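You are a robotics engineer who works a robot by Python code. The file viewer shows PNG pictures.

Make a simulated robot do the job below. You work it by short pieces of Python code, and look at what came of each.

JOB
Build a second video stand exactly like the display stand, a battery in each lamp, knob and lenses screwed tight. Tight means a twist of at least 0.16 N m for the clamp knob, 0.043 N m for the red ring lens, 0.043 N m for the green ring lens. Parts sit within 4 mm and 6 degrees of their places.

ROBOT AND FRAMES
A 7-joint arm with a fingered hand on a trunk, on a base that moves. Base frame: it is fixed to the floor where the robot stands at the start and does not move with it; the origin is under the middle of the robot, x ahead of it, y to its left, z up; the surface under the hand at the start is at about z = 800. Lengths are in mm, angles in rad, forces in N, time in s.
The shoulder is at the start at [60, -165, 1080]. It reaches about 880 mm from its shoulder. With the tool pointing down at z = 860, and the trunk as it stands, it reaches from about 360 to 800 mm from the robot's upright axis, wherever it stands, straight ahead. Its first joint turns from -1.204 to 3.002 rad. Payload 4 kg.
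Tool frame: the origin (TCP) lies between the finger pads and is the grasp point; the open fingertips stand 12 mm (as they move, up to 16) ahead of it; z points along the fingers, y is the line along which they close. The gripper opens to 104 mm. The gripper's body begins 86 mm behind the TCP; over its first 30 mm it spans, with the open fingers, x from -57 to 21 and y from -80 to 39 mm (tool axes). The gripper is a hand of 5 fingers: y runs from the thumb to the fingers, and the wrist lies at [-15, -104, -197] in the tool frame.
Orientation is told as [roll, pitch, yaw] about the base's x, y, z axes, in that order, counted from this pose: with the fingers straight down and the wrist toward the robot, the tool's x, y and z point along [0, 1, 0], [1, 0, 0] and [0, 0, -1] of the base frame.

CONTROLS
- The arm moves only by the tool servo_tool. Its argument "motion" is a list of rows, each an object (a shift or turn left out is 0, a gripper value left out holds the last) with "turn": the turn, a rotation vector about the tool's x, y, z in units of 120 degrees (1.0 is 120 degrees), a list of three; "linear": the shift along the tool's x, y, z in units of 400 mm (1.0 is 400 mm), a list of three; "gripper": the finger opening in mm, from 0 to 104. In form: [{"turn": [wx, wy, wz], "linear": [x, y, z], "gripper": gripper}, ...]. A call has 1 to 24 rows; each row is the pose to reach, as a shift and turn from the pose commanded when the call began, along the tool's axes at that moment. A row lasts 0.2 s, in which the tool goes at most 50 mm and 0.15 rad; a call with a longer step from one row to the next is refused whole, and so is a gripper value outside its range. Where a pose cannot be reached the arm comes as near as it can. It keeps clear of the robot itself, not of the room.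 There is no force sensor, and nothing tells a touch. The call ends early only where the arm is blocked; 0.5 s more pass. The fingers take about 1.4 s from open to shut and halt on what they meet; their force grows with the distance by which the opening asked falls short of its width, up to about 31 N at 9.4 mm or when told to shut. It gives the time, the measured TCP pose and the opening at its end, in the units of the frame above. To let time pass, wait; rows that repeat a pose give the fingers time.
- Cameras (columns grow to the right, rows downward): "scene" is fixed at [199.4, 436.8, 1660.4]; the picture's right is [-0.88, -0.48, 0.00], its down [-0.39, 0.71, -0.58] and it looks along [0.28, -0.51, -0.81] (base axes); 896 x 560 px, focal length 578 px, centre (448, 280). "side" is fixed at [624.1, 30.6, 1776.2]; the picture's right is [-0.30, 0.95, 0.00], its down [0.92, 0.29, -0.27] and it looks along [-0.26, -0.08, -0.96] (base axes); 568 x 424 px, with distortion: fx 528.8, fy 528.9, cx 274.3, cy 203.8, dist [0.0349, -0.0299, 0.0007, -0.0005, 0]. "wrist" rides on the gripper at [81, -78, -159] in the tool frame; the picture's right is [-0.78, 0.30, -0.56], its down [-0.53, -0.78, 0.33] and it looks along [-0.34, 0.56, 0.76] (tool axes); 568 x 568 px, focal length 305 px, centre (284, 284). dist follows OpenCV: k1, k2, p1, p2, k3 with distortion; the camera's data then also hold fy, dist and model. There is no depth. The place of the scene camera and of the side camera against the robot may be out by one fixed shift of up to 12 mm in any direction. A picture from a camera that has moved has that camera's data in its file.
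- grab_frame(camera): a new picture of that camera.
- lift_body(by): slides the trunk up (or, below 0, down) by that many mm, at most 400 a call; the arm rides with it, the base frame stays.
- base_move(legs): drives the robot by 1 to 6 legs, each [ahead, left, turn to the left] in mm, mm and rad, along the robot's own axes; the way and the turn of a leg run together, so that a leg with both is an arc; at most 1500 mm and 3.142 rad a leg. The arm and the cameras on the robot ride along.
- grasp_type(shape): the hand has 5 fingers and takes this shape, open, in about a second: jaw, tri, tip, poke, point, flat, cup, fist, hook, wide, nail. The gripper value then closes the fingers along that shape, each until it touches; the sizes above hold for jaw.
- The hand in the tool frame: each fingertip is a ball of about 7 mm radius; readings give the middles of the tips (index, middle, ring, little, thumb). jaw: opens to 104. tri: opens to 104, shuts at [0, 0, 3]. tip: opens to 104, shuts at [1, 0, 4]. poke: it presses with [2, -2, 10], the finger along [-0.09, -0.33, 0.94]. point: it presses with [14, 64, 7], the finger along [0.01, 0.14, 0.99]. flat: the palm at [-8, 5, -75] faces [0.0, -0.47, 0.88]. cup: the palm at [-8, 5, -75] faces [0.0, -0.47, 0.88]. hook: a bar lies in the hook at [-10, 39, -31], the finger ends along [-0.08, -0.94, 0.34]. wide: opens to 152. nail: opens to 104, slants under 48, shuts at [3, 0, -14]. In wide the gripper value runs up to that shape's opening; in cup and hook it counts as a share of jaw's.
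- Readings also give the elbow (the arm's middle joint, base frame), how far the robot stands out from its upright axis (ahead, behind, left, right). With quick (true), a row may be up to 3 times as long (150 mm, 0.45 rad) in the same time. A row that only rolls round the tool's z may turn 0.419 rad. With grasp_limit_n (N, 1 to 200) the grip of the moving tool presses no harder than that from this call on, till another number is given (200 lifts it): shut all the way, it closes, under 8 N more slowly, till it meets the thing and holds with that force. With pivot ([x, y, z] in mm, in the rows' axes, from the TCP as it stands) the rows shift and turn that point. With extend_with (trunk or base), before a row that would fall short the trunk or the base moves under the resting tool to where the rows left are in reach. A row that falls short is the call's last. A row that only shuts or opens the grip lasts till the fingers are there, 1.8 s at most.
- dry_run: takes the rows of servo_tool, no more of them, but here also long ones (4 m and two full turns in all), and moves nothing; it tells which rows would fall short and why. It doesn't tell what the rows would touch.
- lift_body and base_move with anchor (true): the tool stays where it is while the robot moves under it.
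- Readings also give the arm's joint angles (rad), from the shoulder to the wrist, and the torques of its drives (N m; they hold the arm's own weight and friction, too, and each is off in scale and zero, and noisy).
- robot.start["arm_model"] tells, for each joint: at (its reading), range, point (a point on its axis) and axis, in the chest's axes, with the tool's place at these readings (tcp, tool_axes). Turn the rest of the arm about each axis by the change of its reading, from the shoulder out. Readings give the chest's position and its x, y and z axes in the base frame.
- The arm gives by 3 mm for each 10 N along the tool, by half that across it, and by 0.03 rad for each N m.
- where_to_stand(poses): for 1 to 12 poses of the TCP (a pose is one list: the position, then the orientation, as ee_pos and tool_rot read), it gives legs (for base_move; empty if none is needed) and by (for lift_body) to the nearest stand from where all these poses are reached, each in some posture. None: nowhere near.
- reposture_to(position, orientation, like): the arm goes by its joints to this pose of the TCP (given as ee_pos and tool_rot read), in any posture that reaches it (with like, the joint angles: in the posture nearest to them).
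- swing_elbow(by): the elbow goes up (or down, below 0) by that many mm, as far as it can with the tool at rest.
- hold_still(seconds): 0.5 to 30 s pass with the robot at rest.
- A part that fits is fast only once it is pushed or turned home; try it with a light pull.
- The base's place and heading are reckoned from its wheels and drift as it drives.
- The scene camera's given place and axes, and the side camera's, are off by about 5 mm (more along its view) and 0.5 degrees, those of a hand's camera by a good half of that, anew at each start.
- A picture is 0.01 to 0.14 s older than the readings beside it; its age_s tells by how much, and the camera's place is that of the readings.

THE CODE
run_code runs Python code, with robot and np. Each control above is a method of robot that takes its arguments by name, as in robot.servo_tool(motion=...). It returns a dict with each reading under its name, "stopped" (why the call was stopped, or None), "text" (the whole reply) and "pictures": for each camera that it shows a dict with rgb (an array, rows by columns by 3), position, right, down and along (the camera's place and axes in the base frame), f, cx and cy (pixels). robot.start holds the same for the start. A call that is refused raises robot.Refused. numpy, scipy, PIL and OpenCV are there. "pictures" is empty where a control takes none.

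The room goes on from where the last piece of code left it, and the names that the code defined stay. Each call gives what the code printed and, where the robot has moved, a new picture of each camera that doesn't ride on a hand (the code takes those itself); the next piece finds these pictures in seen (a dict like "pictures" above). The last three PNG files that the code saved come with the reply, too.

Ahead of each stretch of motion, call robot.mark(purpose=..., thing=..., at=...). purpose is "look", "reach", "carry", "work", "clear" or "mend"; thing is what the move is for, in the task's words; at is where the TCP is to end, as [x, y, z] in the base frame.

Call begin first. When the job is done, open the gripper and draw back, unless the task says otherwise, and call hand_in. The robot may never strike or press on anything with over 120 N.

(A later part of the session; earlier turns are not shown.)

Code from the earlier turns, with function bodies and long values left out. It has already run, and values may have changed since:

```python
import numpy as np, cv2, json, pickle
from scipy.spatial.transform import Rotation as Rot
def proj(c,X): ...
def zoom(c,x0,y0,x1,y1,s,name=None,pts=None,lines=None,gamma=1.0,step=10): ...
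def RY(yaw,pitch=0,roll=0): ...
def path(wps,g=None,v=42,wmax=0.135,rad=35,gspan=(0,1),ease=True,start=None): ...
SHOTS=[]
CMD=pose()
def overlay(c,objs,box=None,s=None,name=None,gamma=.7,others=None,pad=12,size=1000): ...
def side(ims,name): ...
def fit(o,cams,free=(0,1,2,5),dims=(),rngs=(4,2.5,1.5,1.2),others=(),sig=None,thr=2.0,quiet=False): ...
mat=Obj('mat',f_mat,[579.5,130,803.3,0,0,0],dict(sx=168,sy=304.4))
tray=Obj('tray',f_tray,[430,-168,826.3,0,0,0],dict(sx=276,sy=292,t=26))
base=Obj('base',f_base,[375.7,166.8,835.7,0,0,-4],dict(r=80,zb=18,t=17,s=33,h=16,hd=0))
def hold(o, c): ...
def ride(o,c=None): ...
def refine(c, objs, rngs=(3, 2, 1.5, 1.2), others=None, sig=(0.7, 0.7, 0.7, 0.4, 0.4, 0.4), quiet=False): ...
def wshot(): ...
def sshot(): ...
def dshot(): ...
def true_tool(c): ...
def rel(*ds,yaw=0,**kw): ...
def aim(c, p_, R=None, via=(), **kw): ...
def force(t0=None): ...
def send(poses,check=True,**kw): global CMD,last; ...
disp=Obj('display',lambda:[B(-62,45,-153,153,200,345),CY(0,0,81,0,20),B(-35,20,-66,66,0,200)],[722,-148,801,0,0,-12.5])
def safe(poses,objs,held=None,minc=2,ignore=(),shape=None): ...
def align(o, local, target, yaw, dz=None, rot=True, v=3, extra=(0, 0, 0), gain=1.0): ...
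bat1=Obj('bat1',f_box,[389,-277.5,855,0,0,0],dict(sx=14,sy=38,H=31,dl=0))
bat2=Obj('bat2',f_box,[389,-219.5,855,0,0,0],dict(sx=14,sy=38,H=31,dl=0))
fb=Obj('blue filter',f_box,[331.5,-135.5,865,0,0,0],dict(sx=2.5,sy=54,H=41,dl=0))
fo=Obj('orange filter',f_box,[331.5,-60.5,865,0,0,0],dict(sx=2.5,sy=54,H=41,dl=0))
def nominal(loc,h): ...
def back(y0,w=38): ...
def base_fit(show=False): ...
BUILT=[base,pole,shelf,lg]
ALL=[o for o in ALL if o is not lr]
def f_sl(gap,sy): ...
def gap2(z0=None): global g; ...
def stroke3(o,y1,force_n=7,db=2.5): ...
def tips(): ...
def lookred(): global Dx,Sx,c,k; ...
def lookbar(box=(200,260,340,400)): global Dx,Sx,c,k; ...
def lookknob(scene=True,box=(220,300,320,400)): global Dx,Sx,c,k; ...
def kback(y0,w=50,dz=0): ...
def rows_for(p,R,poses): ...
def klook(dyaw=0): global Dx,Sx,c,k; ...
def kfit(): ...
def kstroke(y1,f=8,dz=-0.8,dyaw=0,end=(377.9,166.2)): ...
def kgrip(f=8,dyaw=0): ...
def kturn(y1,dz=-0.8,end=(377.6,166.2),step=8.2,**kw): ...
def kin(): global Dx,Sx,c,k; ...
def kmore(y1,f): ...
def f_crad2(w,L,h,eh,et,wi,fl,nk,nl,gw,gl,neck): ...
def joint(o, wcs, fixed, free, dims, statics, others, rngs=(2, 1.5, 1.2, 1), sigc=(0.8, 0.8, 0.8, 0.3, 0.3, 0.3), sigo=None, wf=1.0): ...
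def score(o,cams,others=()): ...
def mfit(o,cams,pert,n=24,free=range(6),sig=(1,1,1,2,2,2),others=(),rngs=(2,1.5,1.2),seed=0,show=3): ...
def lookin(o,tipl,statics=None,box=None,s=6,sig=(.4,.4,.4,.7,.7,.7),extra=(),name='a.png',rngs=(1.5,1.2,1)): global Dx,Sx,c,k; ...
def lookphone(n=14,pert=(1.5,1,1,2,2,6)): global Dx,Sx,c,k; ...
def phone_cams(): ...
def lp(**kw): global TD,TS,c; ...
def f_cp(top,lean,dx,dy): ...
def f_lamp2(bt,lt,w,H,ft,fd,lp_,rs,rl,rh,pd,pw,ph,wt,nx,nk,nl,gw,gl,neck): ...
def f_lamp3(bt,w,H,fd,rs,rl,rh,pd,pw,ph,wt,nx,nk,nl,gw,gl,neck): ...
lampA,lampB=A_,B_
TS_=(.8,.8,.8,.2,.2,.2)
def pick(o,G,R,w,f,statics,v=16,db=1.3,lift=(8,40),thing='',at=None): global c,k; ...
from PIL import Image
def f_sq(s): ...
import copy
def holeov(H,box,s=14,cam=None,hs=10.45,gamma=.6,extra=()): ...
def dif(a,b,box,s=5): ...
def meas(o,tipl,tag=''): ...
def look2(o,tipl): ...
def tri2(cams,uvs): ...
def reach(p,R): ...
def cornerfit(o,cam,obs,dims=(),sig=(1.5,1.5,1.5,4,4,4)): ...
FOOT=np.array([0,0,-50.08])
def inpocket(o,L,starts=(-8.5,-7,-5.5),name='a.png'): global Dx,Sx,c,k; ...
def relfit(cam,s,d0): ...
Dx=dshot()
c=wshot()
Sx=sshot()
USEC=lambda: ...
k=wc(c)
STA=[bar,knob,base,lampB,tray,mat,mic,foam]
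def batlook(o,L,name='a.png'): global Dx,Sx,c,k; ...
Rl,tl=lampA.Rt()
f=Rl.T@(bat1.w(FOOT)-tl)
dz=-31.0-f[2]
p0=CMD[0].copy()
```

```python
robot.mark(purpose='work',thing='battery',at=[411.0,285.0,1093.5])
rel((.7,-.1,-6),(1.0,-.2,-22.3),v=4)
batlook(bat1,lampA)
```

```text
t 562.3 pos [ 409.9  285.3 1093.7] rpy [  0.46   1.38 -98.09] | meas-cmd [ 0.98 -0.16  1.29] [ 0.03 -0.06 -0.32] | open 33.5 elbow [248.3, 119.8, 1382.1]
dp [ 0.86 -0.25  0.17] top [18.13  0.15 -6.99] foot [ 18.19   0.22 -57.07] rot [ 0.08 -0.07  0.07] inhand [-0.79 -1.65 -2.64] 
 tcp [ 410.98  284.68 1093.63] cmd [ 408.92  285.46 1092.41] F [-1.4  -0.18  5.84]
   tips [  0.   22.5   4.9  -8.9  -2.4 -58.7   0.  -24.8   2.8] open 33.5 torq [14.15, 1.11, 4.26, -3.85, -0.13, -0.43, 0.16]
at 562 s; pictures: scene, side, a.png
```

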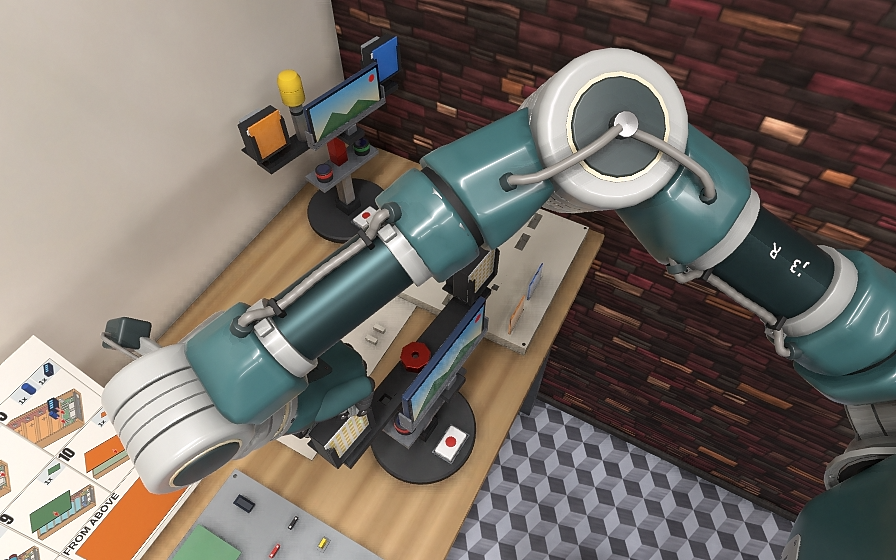

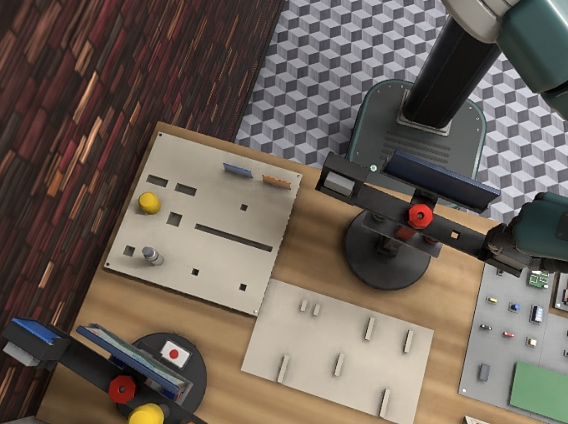

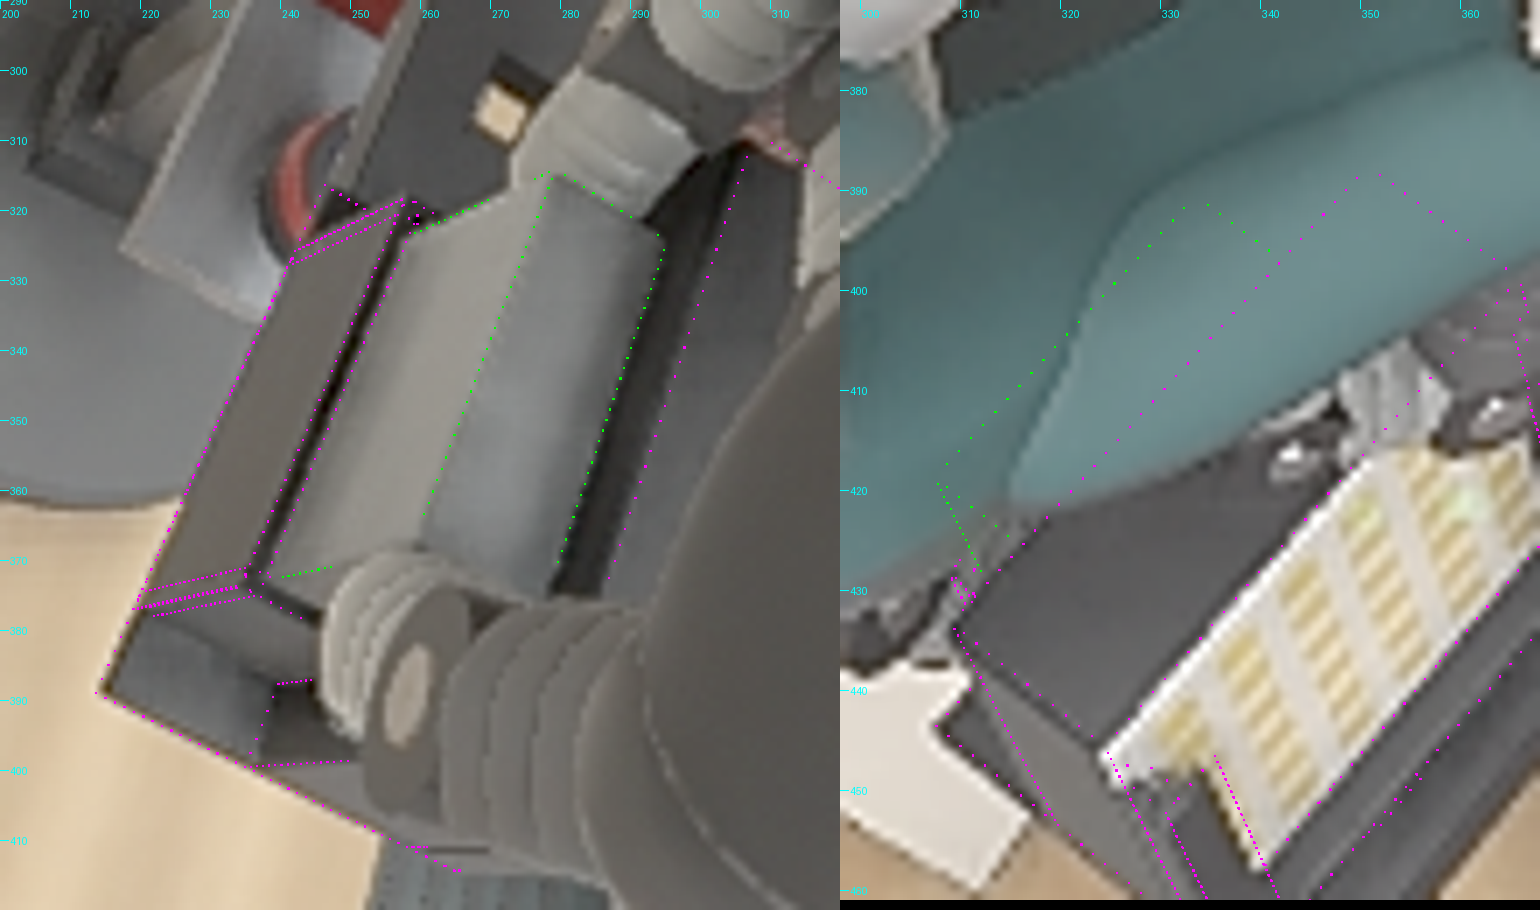

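```python
p0=CMD[0].copy(); R=CMD[1]
send([(p0+[0,0,1.5],R,33),(p0+[0,0,1.5],R,44),(p0+[.5,0,10],R,44),(p0+[.7,0,19],R,44),(p0+[.7,0,22],R,44),(p0+[.7,0,22],R,0)],grasp_limit_n=10); tips()
def inpocket(o,L,starts=(-8.5,-7,-5.5),name='a.png'):
    global c,k,Sx,Dx
    c=wshot(); Sx=sshot(); Sx['cam']='scene'; Dx=dshot(); Dx['cam']='side'
    oth=BUILT+[o,tray,mat]; Rl,tl=L.Rt(); o.set(Rl,L.w([18.2,0,-7]))
    k=refine(c,STA,others=oth,quiet=True); k=refine(c,STA+[L],rngs=(1.5,1.2,1),others=oth,quiet=True)
    for dz in starts:
        o.set(Rl,L.w([18.2,0,dz])); fit(o,[k]+USEC(),free=range(6),rngs=(2,1.5,1.2,1),sig=[.7,.5,2,1.5,1.,1.],others=BUILT+[o],quiet=True)
        print('top',Rl.T@(o.pose[:3]-tl),'rot',np.degrees(Rot.from_matrix(Rl.T@o.Rt()[0]).as_rotvec()))
    tt=true_tool(c); print('tcp local',Rl.T@(tt[0]-tl),'cmd',CMD[0],'F',force())
    side([overlay(k,[o,L],(200,290,320,420),7,gamma=.55)],name)
    return Rl.T@(tt[0]-tl)
t=inpocket(bat1,lampA,starts=(-7,),name='b.png')
assert 5.5<t[2]<16 and abs(t[0]-19.3)<2.5
dx=19.3-t[0]; dz=3.7-t[2]
rel((dx,0,dz+1),(dx,0,dz-8.5),v=3.5); tips()
inpocket(bat1,lampA,starts=(-7,))
```

```text
tips [  2.4   5.1   3.8  -9.1  -4.6 -46.5   0.4  -6.8   2.8] open 0.0 torq [16.23, 1.99, 5.13, -4.45, -0.22, -0.77, 0.14]
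top [17.71 -0.29 -8.06] rot [-0.33  0.51  1.03]
tcp local [19.8  -1.82 10.05] cmd [ 409.62  285.46 1114.41] F [-1.22  0.18  1.07]
 t 567.9 pos [ 410.8  282.7 1108.5] rpy [  0.92   1.72 -98.32] | meas-cmd [ 1.67 -2.76  8.94] [ 0.31 -0.56 -0.56] | open 0.0 elbow [246.0, 117.7, 1387.4]
   tips [  2.    3.2   4.6  -9.7  -2.6 -53.6  -0.9  -7.3   3.9] open 0.0 torq [8.49, 0.22, 2.29, -1.55, 0.97, 0.71, -0.14]
top [18.5   1.53 -6.36] rot [ 1.68 -3.29 -2.65]
tcp local [19.37 -2.38  4.36] cmd [ 409.13  285.46 1099.56] F [-0.17  0.47 17.83]
at 568 s; pictures: scene, side, b.png, a.png
```

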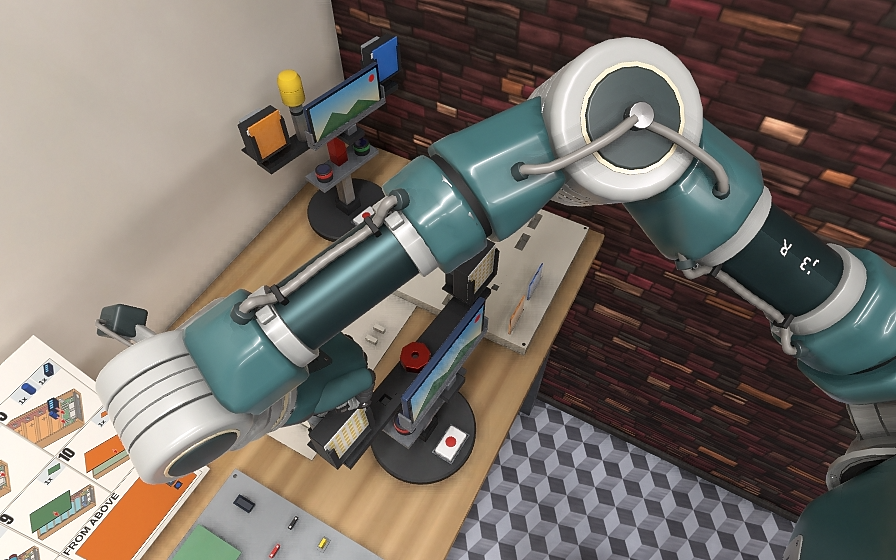

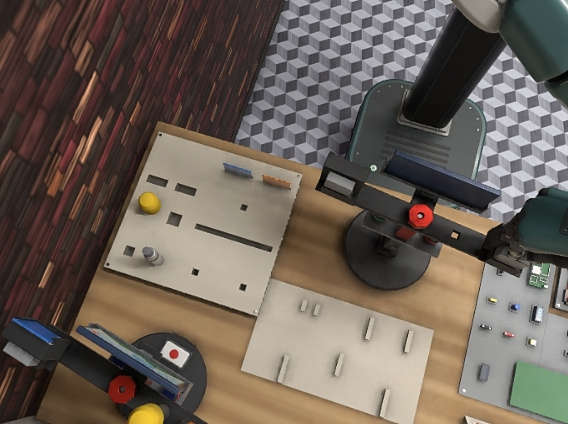

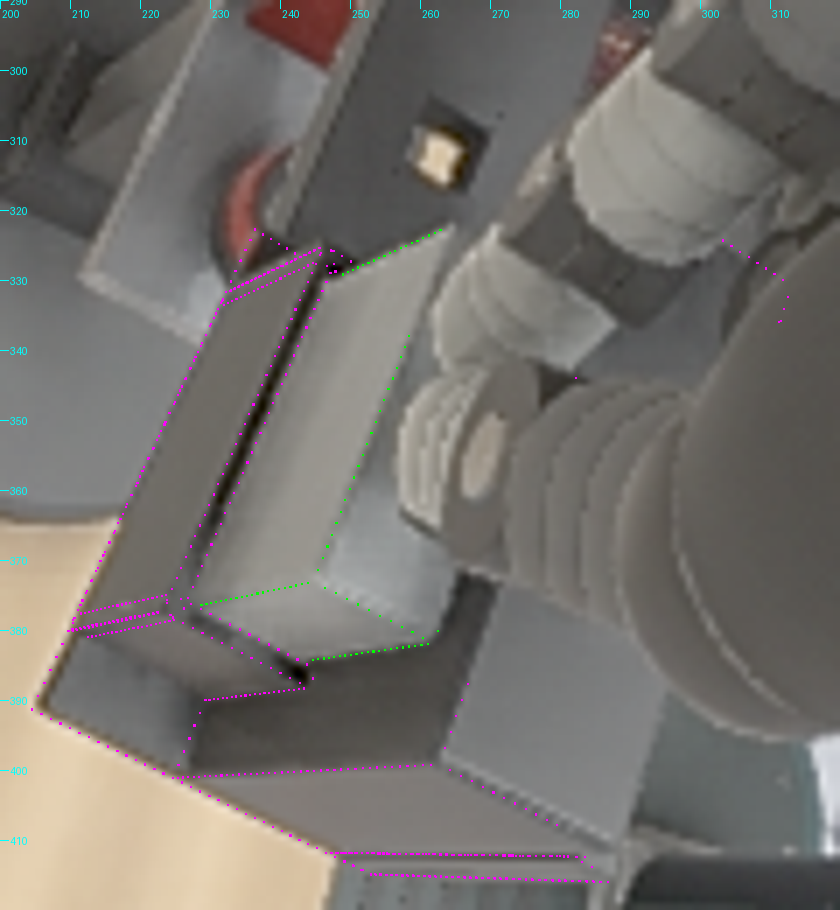

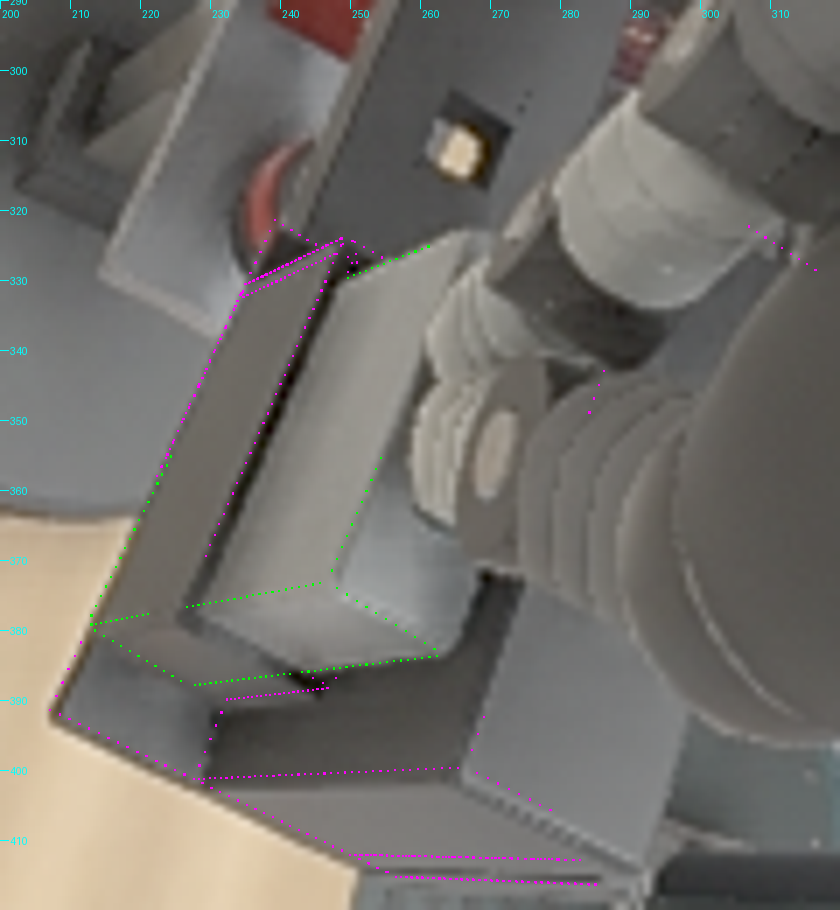

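```python
bat1.set(lampA.Rt()[0],lampA.w([18.2,0,-7.2])); BUILT.append(bat1)
robot.mark(purpose='clear',thing='battery',at=[418.0,275.0,1160.0])
rel((0,0,12),(2,-2,40),(8,-12,62),v=20)
last=robot.grasp_type(shape='tri')
print(fo.pose,fo.dims,fb.pose,fb.dims)
Rg=RY(0)
ps=path([(np.array([425,150,1172.]),RY(-70)),(np.array([372,-45,1150.]),RY(-18)),(np.array([333,-64,1020.]),Rg),(np.array([331,-61,940.]),Rg),(np.array([331,-61,893.]),Rg)],g=26,gspan=(0,.75),v=40,rad=30)
safe(ps,ALL+BUILT+[disp])
robot.mark(purpose='reach',thing='orange filter',at=[332.0,-61.0,863.5])
send(ps); tips()
c=wshot(); Sx=sshot(); Sx['cam']='scene'; Dx=dshot(); Dx['cam']='side'
k=refine(c,[tray,mat,base],others=ALL+BUILT,sig=TS_); print(true_tool(c)[0],CMD[0])
Image.fromarray(c['rgb']).resize((1136,1136),Image.LANCZOS).save('b.png')
side([overlay(k,[fo,fb,tray],(170,290,330,440),6),zoom(c,170,290,330,440,6,gamma=.8)],'a.png')
```

```text
t 569.4 pos [ 416.3  272.9 1162.7] rpy [  0.23   1.43 -97.75] | meas-cmd [-0.83 -0.56  1.14] [0.12 0.16 0.03] | open 0.0 elbow [232.1, 111.8, 1408.9]
[331.93 -60.9  866.54   0.     0.     0.  ] {'sx': 2.5, 'sy': np.float64(52.069088012305), 'H': 41, 'dl': 0} [ 331.78 -135.98  865.36    0.44    0.      0.  ] {'sx': np.float64(1.9958797506186186), 'sy': np.float64(53.46193154306893), 'H': 41, 'dl': 0}
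18 rows; clearance {'orange filter': (22.3, 'tip', 17)}
   tips [  9.6  20.3   4.5  -9.1  20.4   3.7   0.4 -20.9   3.2] open 26.6 torq [6.37, -5.87, 7.34, 0.08, -0.35, 0.24, 0.18]
dp [ 0.28  0.06  0.96 -0.    0.35 -0.06] [('tray', 210), ('mat', 95), ('base', 70)]
[332.05 -60.56 894.01] [331. -61. 893.]
at 576 s; pictures: scene, side, b.png, a.png
```

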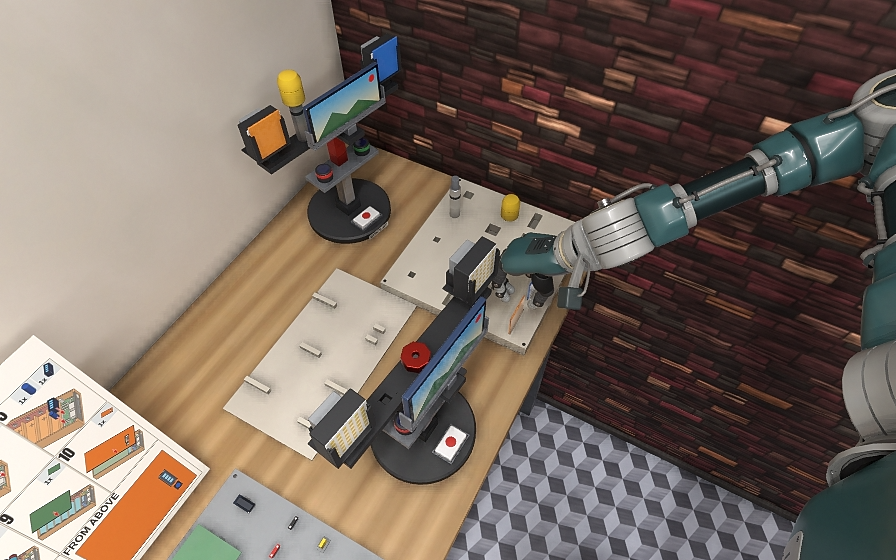

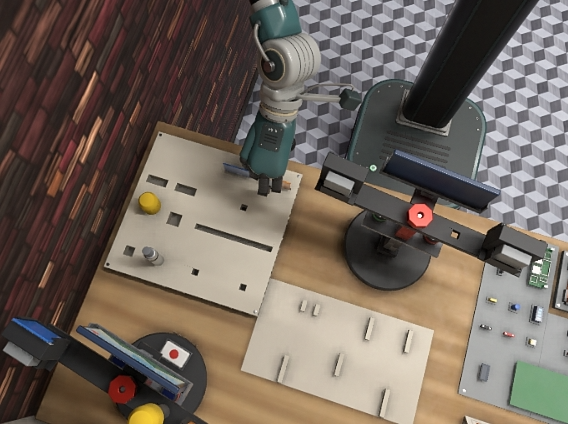

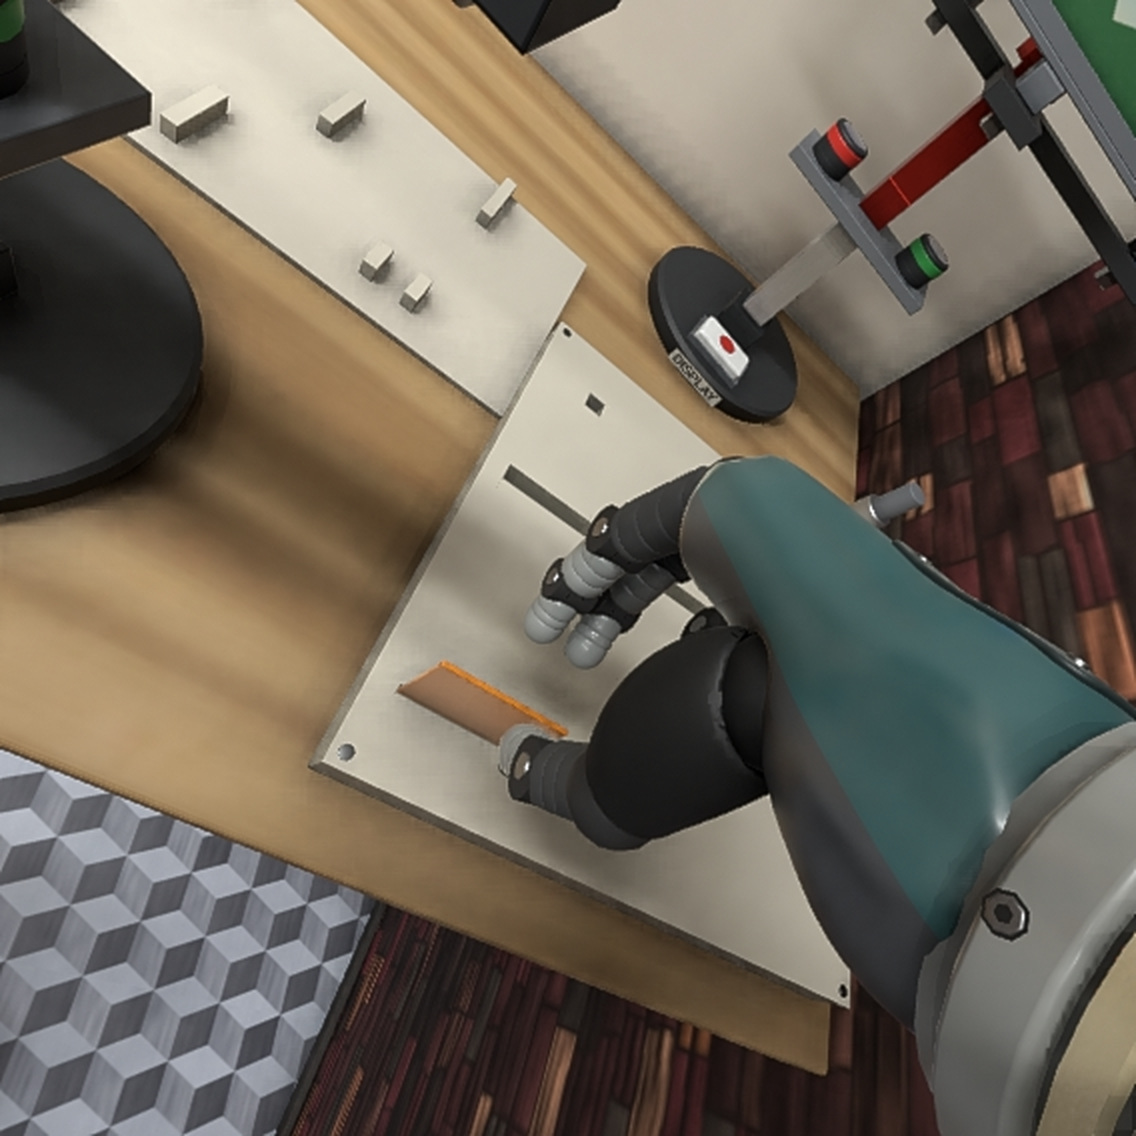

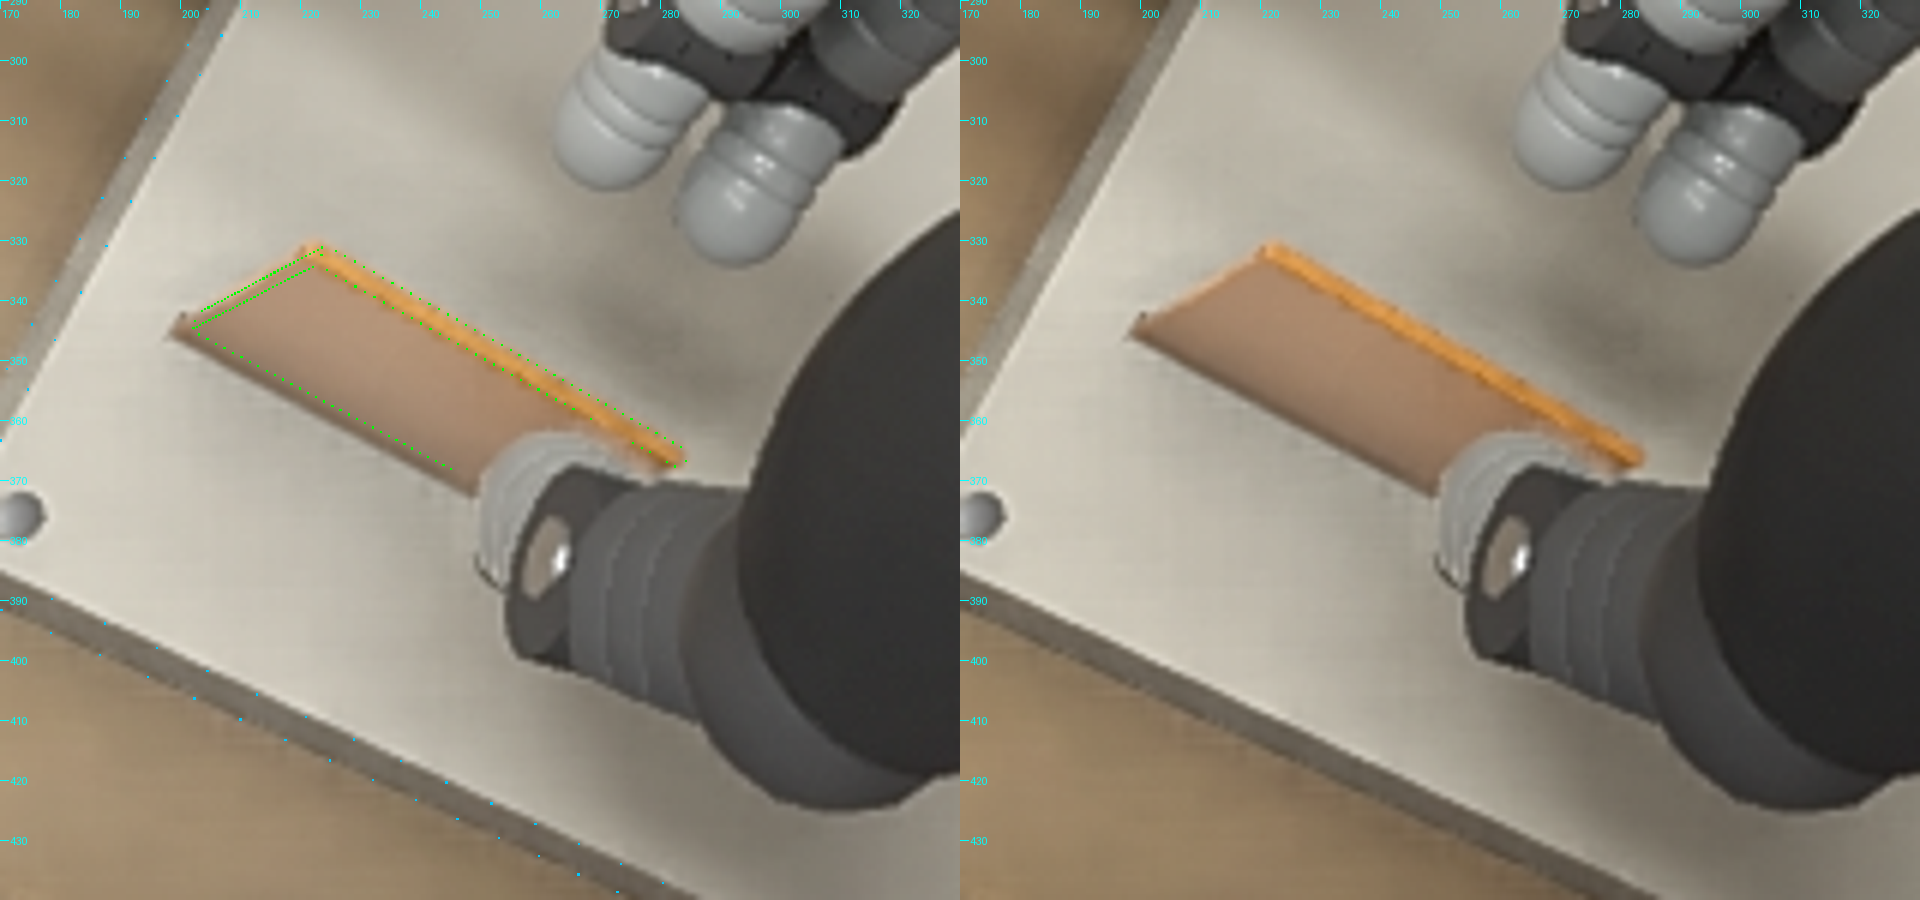

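```python
fo.dims.update(sx=2.0,sy=53.5,H=41.5); fo.pose[:]=[331.8,-60.3,865.6,0,0,0]
fit(fo,[k,Sx],free=range(6),dims=['sy'],rngs=(2,1.5,1.2,1),sig=[1,1,1,.5,2,1,1],others=[fo,fb])
for L,b in ((lampA,bat1),(lampB,bat2)):
    l2=copy.deepcopy(L); fit(l2,[Sx,Dx],free=range(6),rngs=(1.5,1.2,1),sig=[1,1,1,1,1,1],others=[o for o in BUILT if o is not L]+[l2],quiet=True)
    b2=copy.deepcopy(b); fit(b2,[Sx,Dx],free=range(6),rngs=(1.5,1.2,1),sig=[1,1,2,1,1,1],others=[o for o in BUILT if o is not b]+[b2],quiet=True)
    Rl,tl=l2.Rt(); print(l2.pose,Rl.T@(b2.pose[:3]-tl))
side([overlay(k,[fo],(190,320,290,385),10),overlay(Sx,[fo],(495,285,540,340),14)],'a.png')
```

```text
orange filter [331.8  -59.88 867.06  -0.05   0.66  -0.12] {'sx': 2.0, 'sy': 53.08, 'H': 41.5, 'dl': 0.0} sd [0.33 0.53 0.85 0.43 0.17 0.25 0.77] [('wr', 161, 0.1), ('sc', 99, 0.29)]
[ 392.41  289.52 1103.56   -0.16   -0.35   -8.18] [17.96 -0.39 -6.61]
[ 363.61   47.2  1103.37    0.1    -0.17   -7.01] [18.49  0.02 -6.19]
at 576 s; pictures: a.png
```

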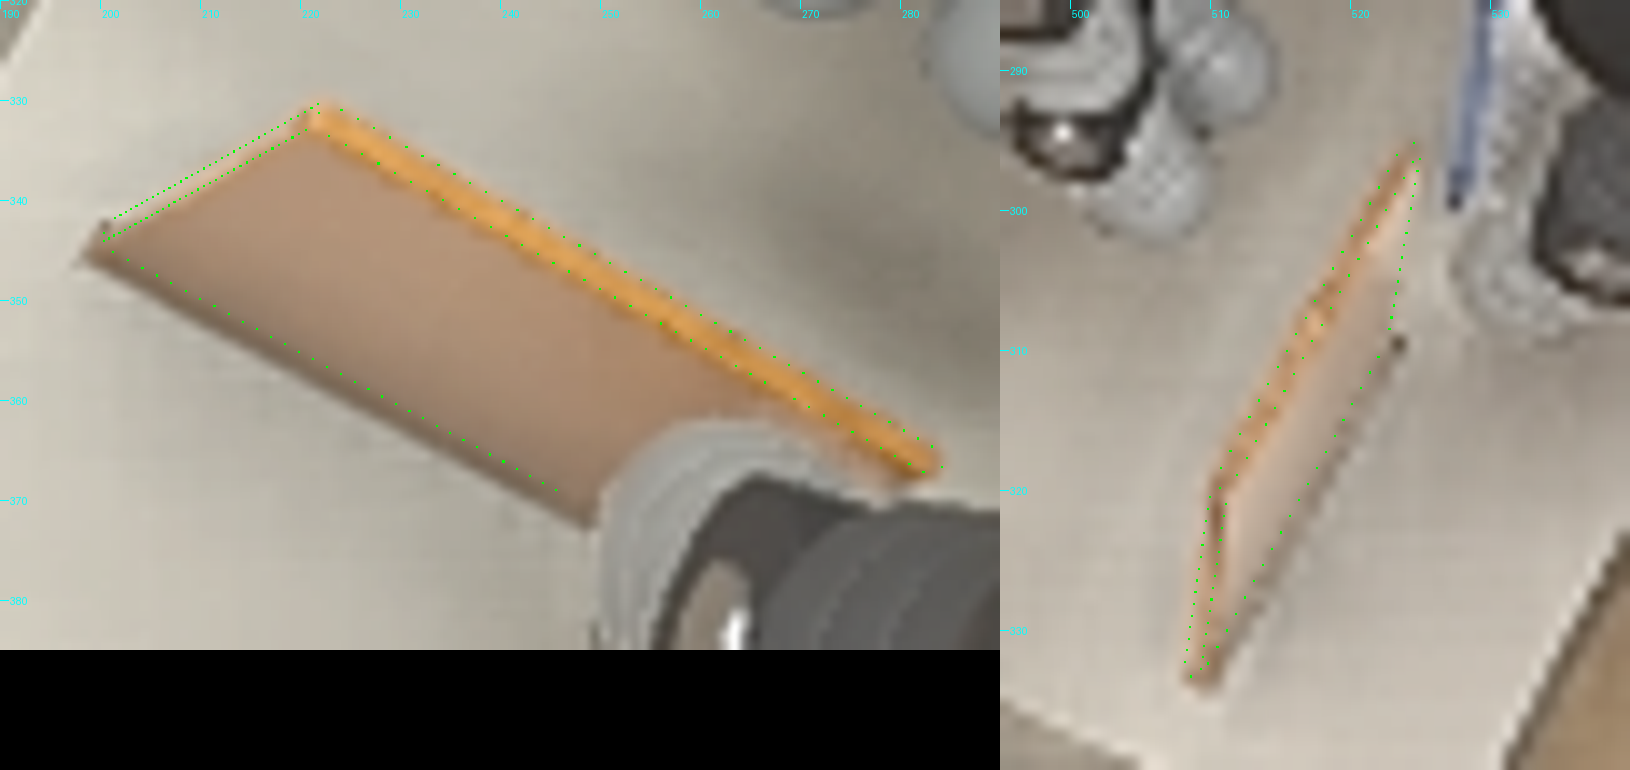

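```python
print(type(SHOTS),len(SHOTS)); s=SHOTS[-1]; print(type(s), s.keys() if isinstance(s,dict) else len(s))
print([(i,x.get('cam'),x.get('t',x.get('time_s'))) for i,x in enumerate(SHOTS)][-130:] if isinstance(s,dict) else '')
```

```text
<class 'list'> 585
<class 'dict'> dict_keys(['position', 'right', 'down', 'along', 'f', 'cx', 'cy', 'fy', 'dist', 'model', 'age_s', 'rgb', 'cam', 'tool', 'tips', 'id'])
[(455, 'side', None), (456, 'wrist', None), (457, 'scene', None), (458, 'side', None), (459, 'wrist', None), (460, 'scene', None), (461, 'side', None), (462, 'wrist', None), (463, 'scene', None), (464, 'side', None), (465, 'wrist', None), (466, 'scene', None), (467, 'side', None), (468, 'wrist', None), (469, 'scene', None), (470, 'side', None), (471, 'wrist', None), (472, 'scene', None), (473, 'side', None), (474, 'wrist', None), (475, 'scene', None), (476, 'side', None), (477, 'wrist', None), (478, 'scene', None), (479, 'side', None), (480, 'wrist', None), (481, 'scene', None), (482, 'side', None), (483, 'wrist', None), (484, 'scene', None), (485, 'side', None), (486, 'wrist', None), (487, 'wrist', None), (488, 'scene', None), (489, 'side', None), (490, 'wrist', None), (491, 'wrist', None), (492, 'wrist', None), (493, 'wrist', None), (494, 'scene', None), (495, 'side', None), (496, 'wrist', None), (497, 'scene', None), (498, 'side', None), (499, 'wrist', None), (500, 'scene', None), (501, 'side', None), (502, 'wrist', None), (503, 'scene', None), (504, 'side', None), (505, 'wrist', None), (506, 'scene', None), (507, 'side', None), (508, 'wrist', None), (509, 'scene', None), (510, 'side', None), (511, 'wrist', None), (512, 'scene', None), (513, 'side', None), (514, 'wrist', None), (515, 'scene', None), (516, 'side', None), (517, 'wrist', None), (518, 'scene', None),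 (519, 'side', None), (520, 'wrist', None), (521, 'wrist', None), (522, 'wrist', None), (523, 'wrist', None), (524, 'wrist', None), (525, 'scene', None), (526, 'side', None), (527, 'wrist', None), (528, 'scene', None), (529, 'side', None), (530, 'wrist', None), (531, 'scene', None), (532, 'side', None), (533, 'wrist', None), (534, 'scene', None), (535, 'side', None), (536, 'wrist', None), (537, 'scene', None), (538, 'side', None), (539, 'wrist', None), (540, 'scene', None), (541, 'side', None), (542, 'wrist', None), (543, 'scene', None), (544, 'side', None), (545, 'wrist', None), (546, 'scene', None), (547, 'side', None), (548, 'wrist', None), (549, 'scene', None), (550, 'side', None), (551, 'wrist', None), (552, 'scene', None), (553, 'side', None), (554, 'wrist', None), (555, 'scene', None), (556, 'side', None), (557, 'wrist', None), (558, 'wrist', None), (559, 'wrist', None), (560, 'scene', None), (561, 'wrist', None), (562, 'scene', None), (563, 'side', None), (564, 'wrist', None), (565, 'scene', None), (566, 'side', None), (567, 'wrist', None), (568, 'scene', None), (569, 'side', None), (570, 'wrist', None), (571, 'scene', None), (572, 'side', None), (573, 'wrist', None), (574, 'scene', None), (575, 'side', None), (576, 'wrist', None), (577, 'scene', None), (578, 'side', None), (579, 'wrist', None), (580, 'scene', None), (581, 'side', None), (582, 'wrist', None), (583, 'scene', None), (584, 'side', None)]
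at 576 s; pictures: none, as the robot has not moved
```

```python
import cv2
def shift(a,b,box):
    x0,y0,x1,y1=box
    A=a['rgb'].astype(np.float32).mean(2); B_=b['rgb'].astype(np.float32).mean(2)
    T_=A[y0:y1,x0:x1]; Wm=np.array([[1,0,x0],[0,1,y0]],np.float32)
    try: cc,Wm=cv2.findTransformECC(T_,B_,Wm,cv2.MOTION_TRANSLATION,(3,100,1e-6),None,3)
    except Exception as e: return None
    return (round(float(Wm[0,2]-x0),2),round(float(Wm[1,2]-y0),2),round(cc,2))
ref=SHOTS[583]
for i in (488,494,503,518,525,543,555,560,562,568,574,577,580):
    s=SHOTS[i]; print(i,'lampA top',shift(ref,s,(322,430,345,455)),'lampA bot',shift(ref,s,(338,440,368,468)),'knob',shift(ref,s,(400,338,432,372)),'phone',shift(ref,s,(396,385,425,420)),'base',shift(ref,s,(430,420,478,482)))
side([zoom(SHOTS[488],295,380,385,475,9,gamma=.6),zoom(SHOTS[583],295,380,385,475,9,gamma=.6)],'a.png')
```

```text
488 lampA top (-0.15, 0.23, 1.0) lampA bot (-0.01, 0.09, 1.0) knob (-0.06, 0.1, 0.99) phone (-0.14, 0.19, 1.0) base (-0.01, 0.02, 1.0)
494 lampA top (-0.15, 0.23, 1.0) lampA bot (-0.0, 0.09, 1.0) knob (-0.08, 0.09, 0.99) phone (-0.14, 0.19, 1.0) base (-0.02, 0.0, 1.0)
503 lampA top (-0.11, 0.23, 1.0) lampA bot (-0.02, 0.1, 1.0) knob (-0.06, 0.07, 0.99) phone (-0.12, 0.21, 1.0) base (-0.02, 0.02, 1.0)
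518 lampA top (0.05, -0.02, 1.0) lampA bot (0.09, -0.09, 1.0) knob (0.07, -0.01, 1.0) phone (0.04, -0.04, 1.0) base (-0.01, -0.03, 1.0)
525 lampA top (0.05, -0.02, 1.0) lampA bot (0.09, -0.06, 1.0) knob (-0.02, -0.08, 0.99) phone (0.04, -0.02, 1.0) base (-0.01, -0.02, 1.0)
543 lampA top (0.03, 0.02, 1.0) lampA bot (0.11, -0.09, 1.0) knob (-0.06, -0.1, 0.99) phone (0.05, -0.03, 1.0) base (-0.01, -0.01, 1.0)
555 lampA top (0.07, -0.24, 1.0) lampA bot (0.12, -0.24, 1.0) knob (0.12, -0.14, 0.99) phone (0.11, -0.21, 1.0) base (-0.01, 0.0, 1.0)
560 lampA top (0.07, -0.25, 1.0) lampA bot (0.12, -0.25, 1.0) knob (0.09, -0.12, 0.99) phone (0.11, -0.19, 1.0) base (-0.01, 0.0, 1.0)
562 lampA top (0.05, -0.11, 0.99) lampA bot (0.12, -0.26, 1.0) knob (-0.06, -0.15, 0.97) phone (0.12, -0.2, 0.99) base (-0.01, 0.0, 1.0)
568 lampA top (0.01, -0.12, 0.99) lampA bot (0.11, -0.25, 1.0) knob (-0.02, -0.15, 0.97) phone (0.11, -0.17, 0.99) base (-0.02, 0.02, 1.0)
574 lampA top (-0.55, 0.56, 0.99) lampA bot (-0.23, 0.15, 1.0) knob (-0.47, 0.08, 0.96) phone (-0.54, 0.32, 0.98) base (-0.01, 0.02, 1.0)
577 lampA top (-0.05, 0.11, 0.99) lampA bot (0.11, -0.17, 1.0) knob (-0.07, -0.07, 0.97) phone (-0.02, -0.0, 0.99) base (-0.01, 0.0, 1.0)
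580 lampA top (-0.82, 1.14, 0.99) lampA bot (-0.37, 0.59, 1.0) knob (-0.64, 0.26, 0.96) phone (-0.78, 0.72, 0.99) base (-0.01, 0.01, 1.0)
at 576 s; pictures: a.png
```

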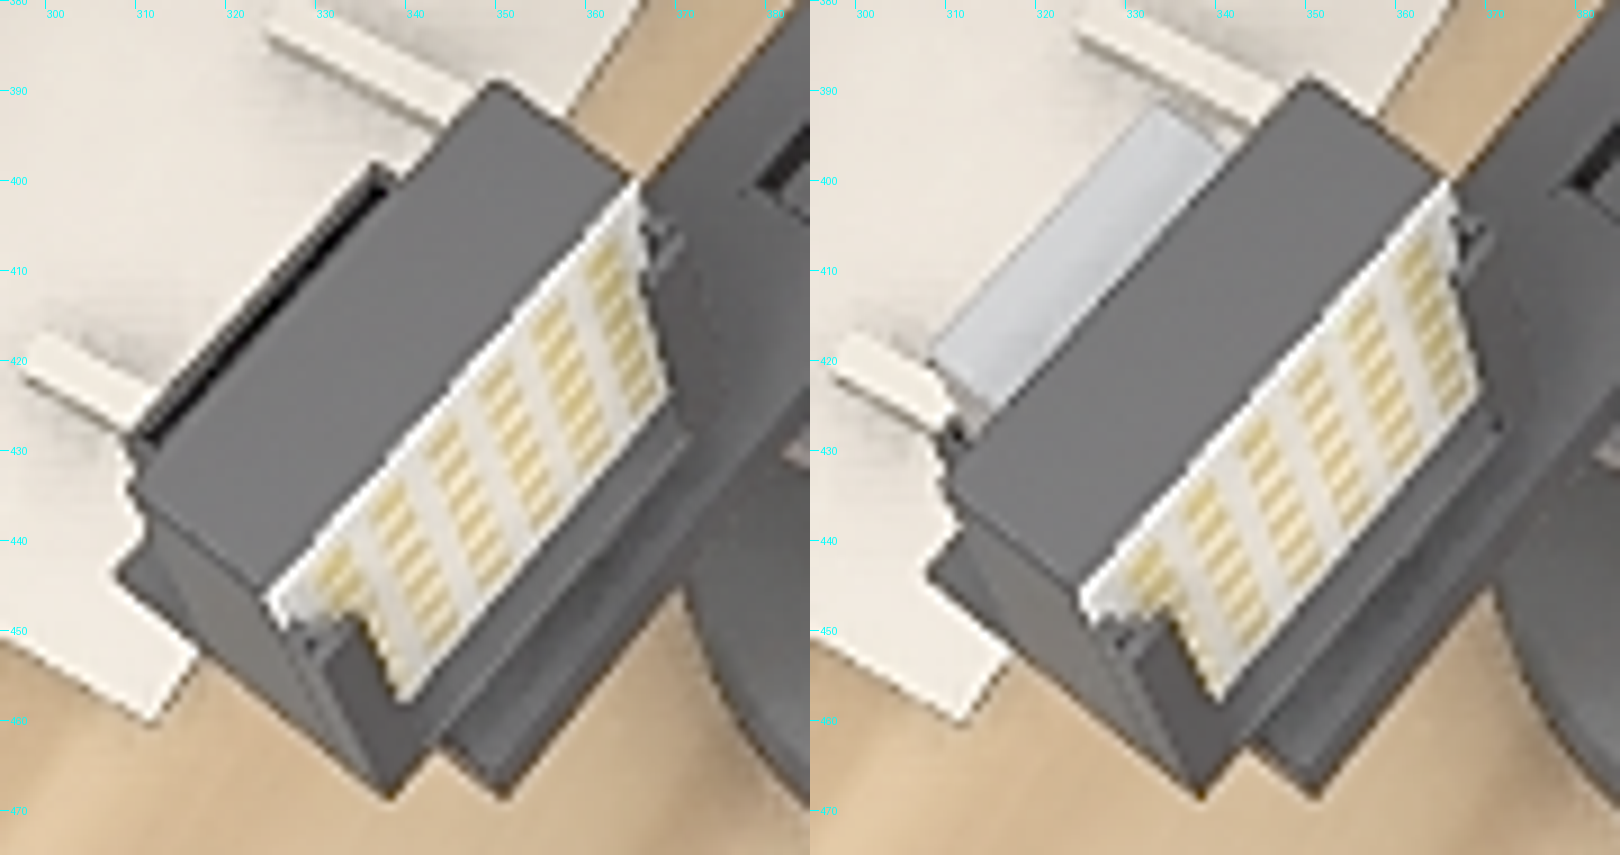

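```python
fo.pose[:]=[331.8,-60.2,866.5,0,.3,0]
ALL.remove(fo)
G1=np.array([331.9,-60.2,864.8])
aim(c,G1,RY(0),via=[(G1+[0,0,12],RY(0))],v=10)
c=wshot(); k=refine(c,[tray,mat,base],others=ALL+BUILT,sig=TS_); tt=true_tool(c); d=G1-tt[0]; print('left',d)
assert np.linalg.norm(d)<4
p=CMD[0]+(d if np.linalg.norm(d)>.8 else 0)
send([(p,CMD[1],14),(p,CMD[1],0)],grasp_limit_n=10); tips()
c=wshot(); Sx=sshot(); Sx['cam']='scene'; k=refine(c,[tray,mat,base],others=ALL+BUILT,sig=TS_,quiet=True)
fit(fo,[k],free=range(6),rngs=(2.5,2,1.5,1.2,1),sig=[.7,.4,.3,1,2,2],others=[fo]); hold(fo,c)
side([overlay(k,[fo],(200,290,330,400),7),zoom(c,200,290,330,400,7)],'a.png')
```

```text
t 577.0 pos [332.9 -60.9 863.5] rpy [-0.06 -0.34  0.46] | meas-cmd [ 2.05 -0.26 -0.29] [0.06 0.36 0.21] | open 26.6 elbow [6.3, -243.1, 1224.7]
dp [-0.1  -0.22  1.73  0.02  0.32 -0.16] [('tray', 214), ('mat', 95), ('base', 59)]
left [-0.89  0.27  0.12]
   tips [ 9.4  5.3  3.3 -9.1  5.1  3.3  0.1 -7.2  3. ] open 0.2 torq [6.96, -3.91, 6.97, 0.78, -0.44, 0.15, 0.17]
orange filter [332.12 -60.31 866.53   3.4    1.97   4.47] {'sx': 2.0, 'sy': 53.08, 'H': 41.5, 'dl': 0.0} sd [0.22 0.24 0.32 0.7  0.35 0.66] [('wr', 111, 0.27)]
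in hand orange filter [-0.33  0.17 -2.79] [3.42 1.98 4.21]
at 579 s; pictures: scene, side, a.png
```

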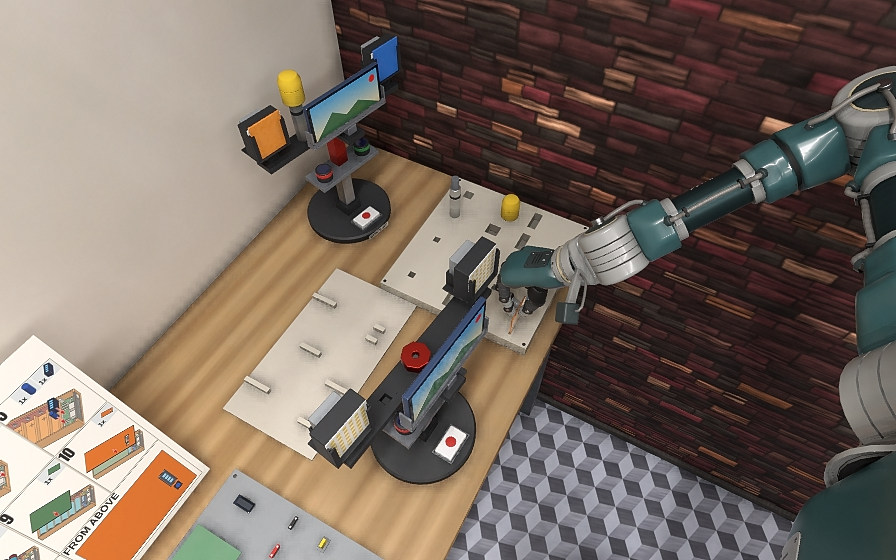

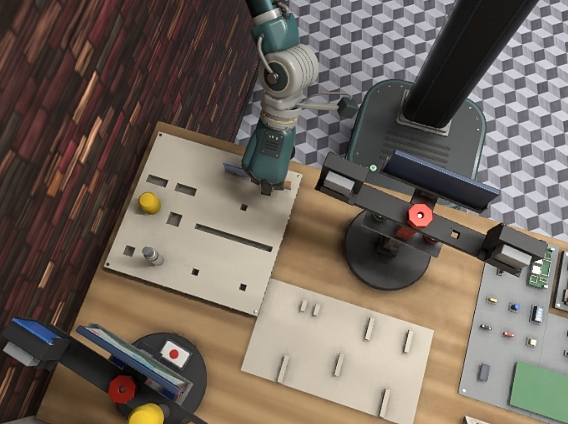

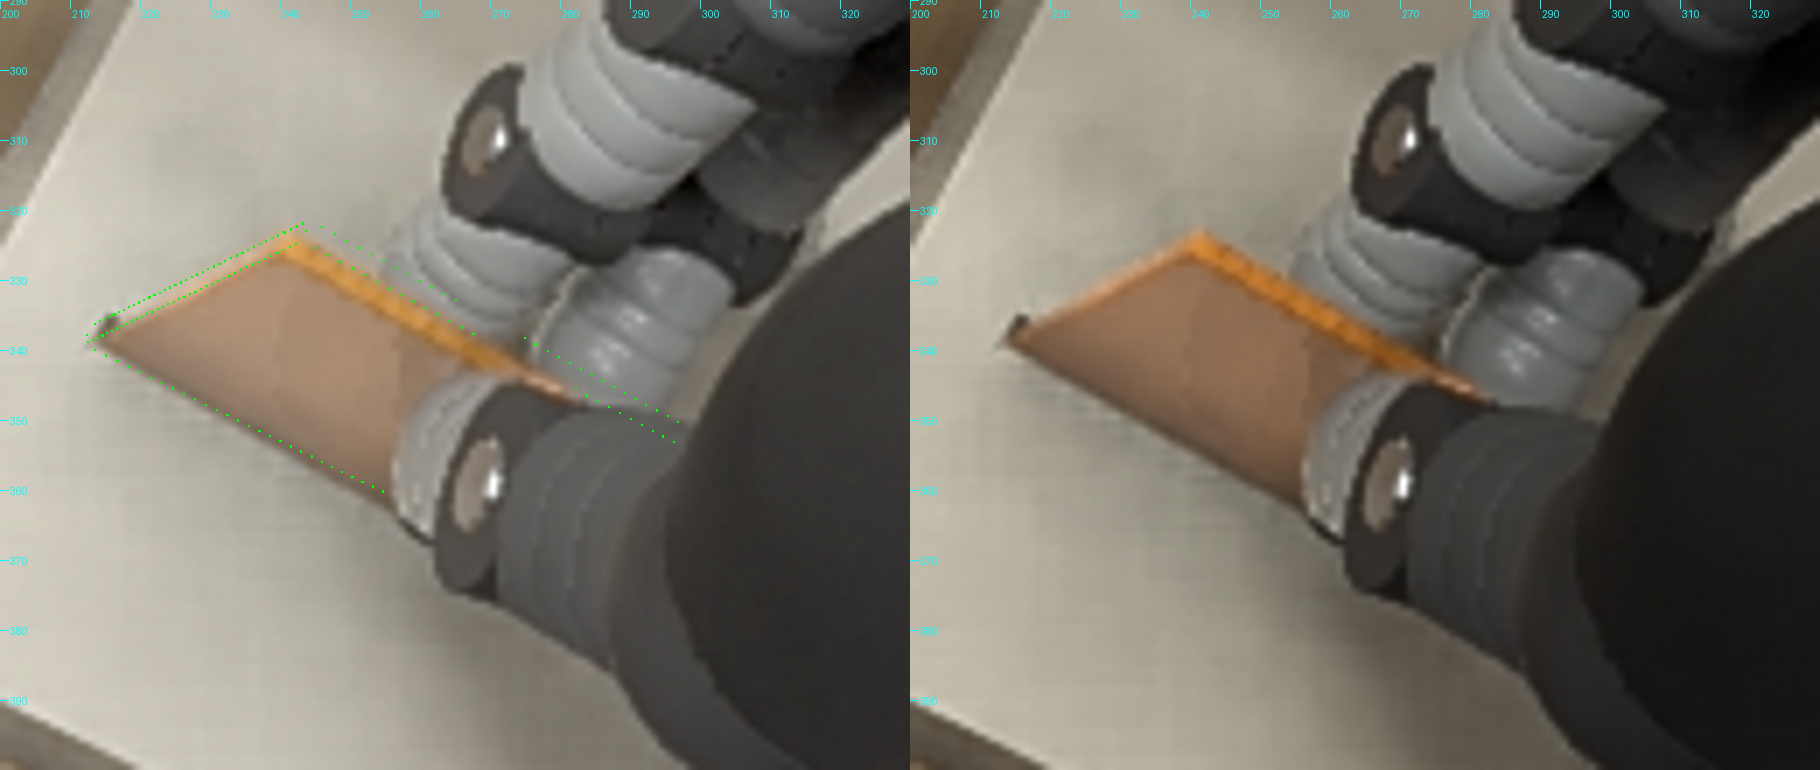

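```python
fo.pose[:]=[331.6,-60.2,866.5,0,0,0]; hold(fo,c)
robot.mark(purpose='carry',thing='orange filter',at=[380.0,290.0,1113.0])
rel((0,0,8),(0,0,42),v=11); tips()
c=wshot(); Sx=sshot(); Sx['cam']='scene'; k=refine(c,[tray,mat,base],others=ALL+BUILT,sig=TS_,quiet=True); fo.dims['H']=59; ride(fo,c)
side([overlay(k,[fo],(190,300,310,400),8),zoom(c,190,300,310,400,8)],'a.png')
u=np.round(np.array(proj(Sx,fo.w([0,0,-25]))).ravel()).astype(int)
side([overlay(Sx,[fo],(u[0]-25,u[1]-35,u[0]+25,u[1]+35),14),zoom(Sx,u[0]-25,u[1]-35,u[0]+25,u[1]+35,14)],'b.png')
```

```text
in hand orange filter [-0.22 -0.35 -2.76] [ 0.02  0.01 -0.26]
 t 580.9 pos [331.4 -60.9 906.8] rpy [-0.17 -0.29  0.4 ] | meas-cmd [ 1.44 -0.52  0.89] [-0.06  0.41  0.16] | open 0.2 elbow [-20.6, -244.9, 1220.4]
   tips [ 8.1  3.9  3.7 -9.4  4.8  3.7 -0.1 -8.2  2.1] open 0.2 torq [6.37, -5.02, 7.44, 0.7, -0.5, 0.31, 0.17]
at 581 s; pictures: scene, side, a.png, b.png
```

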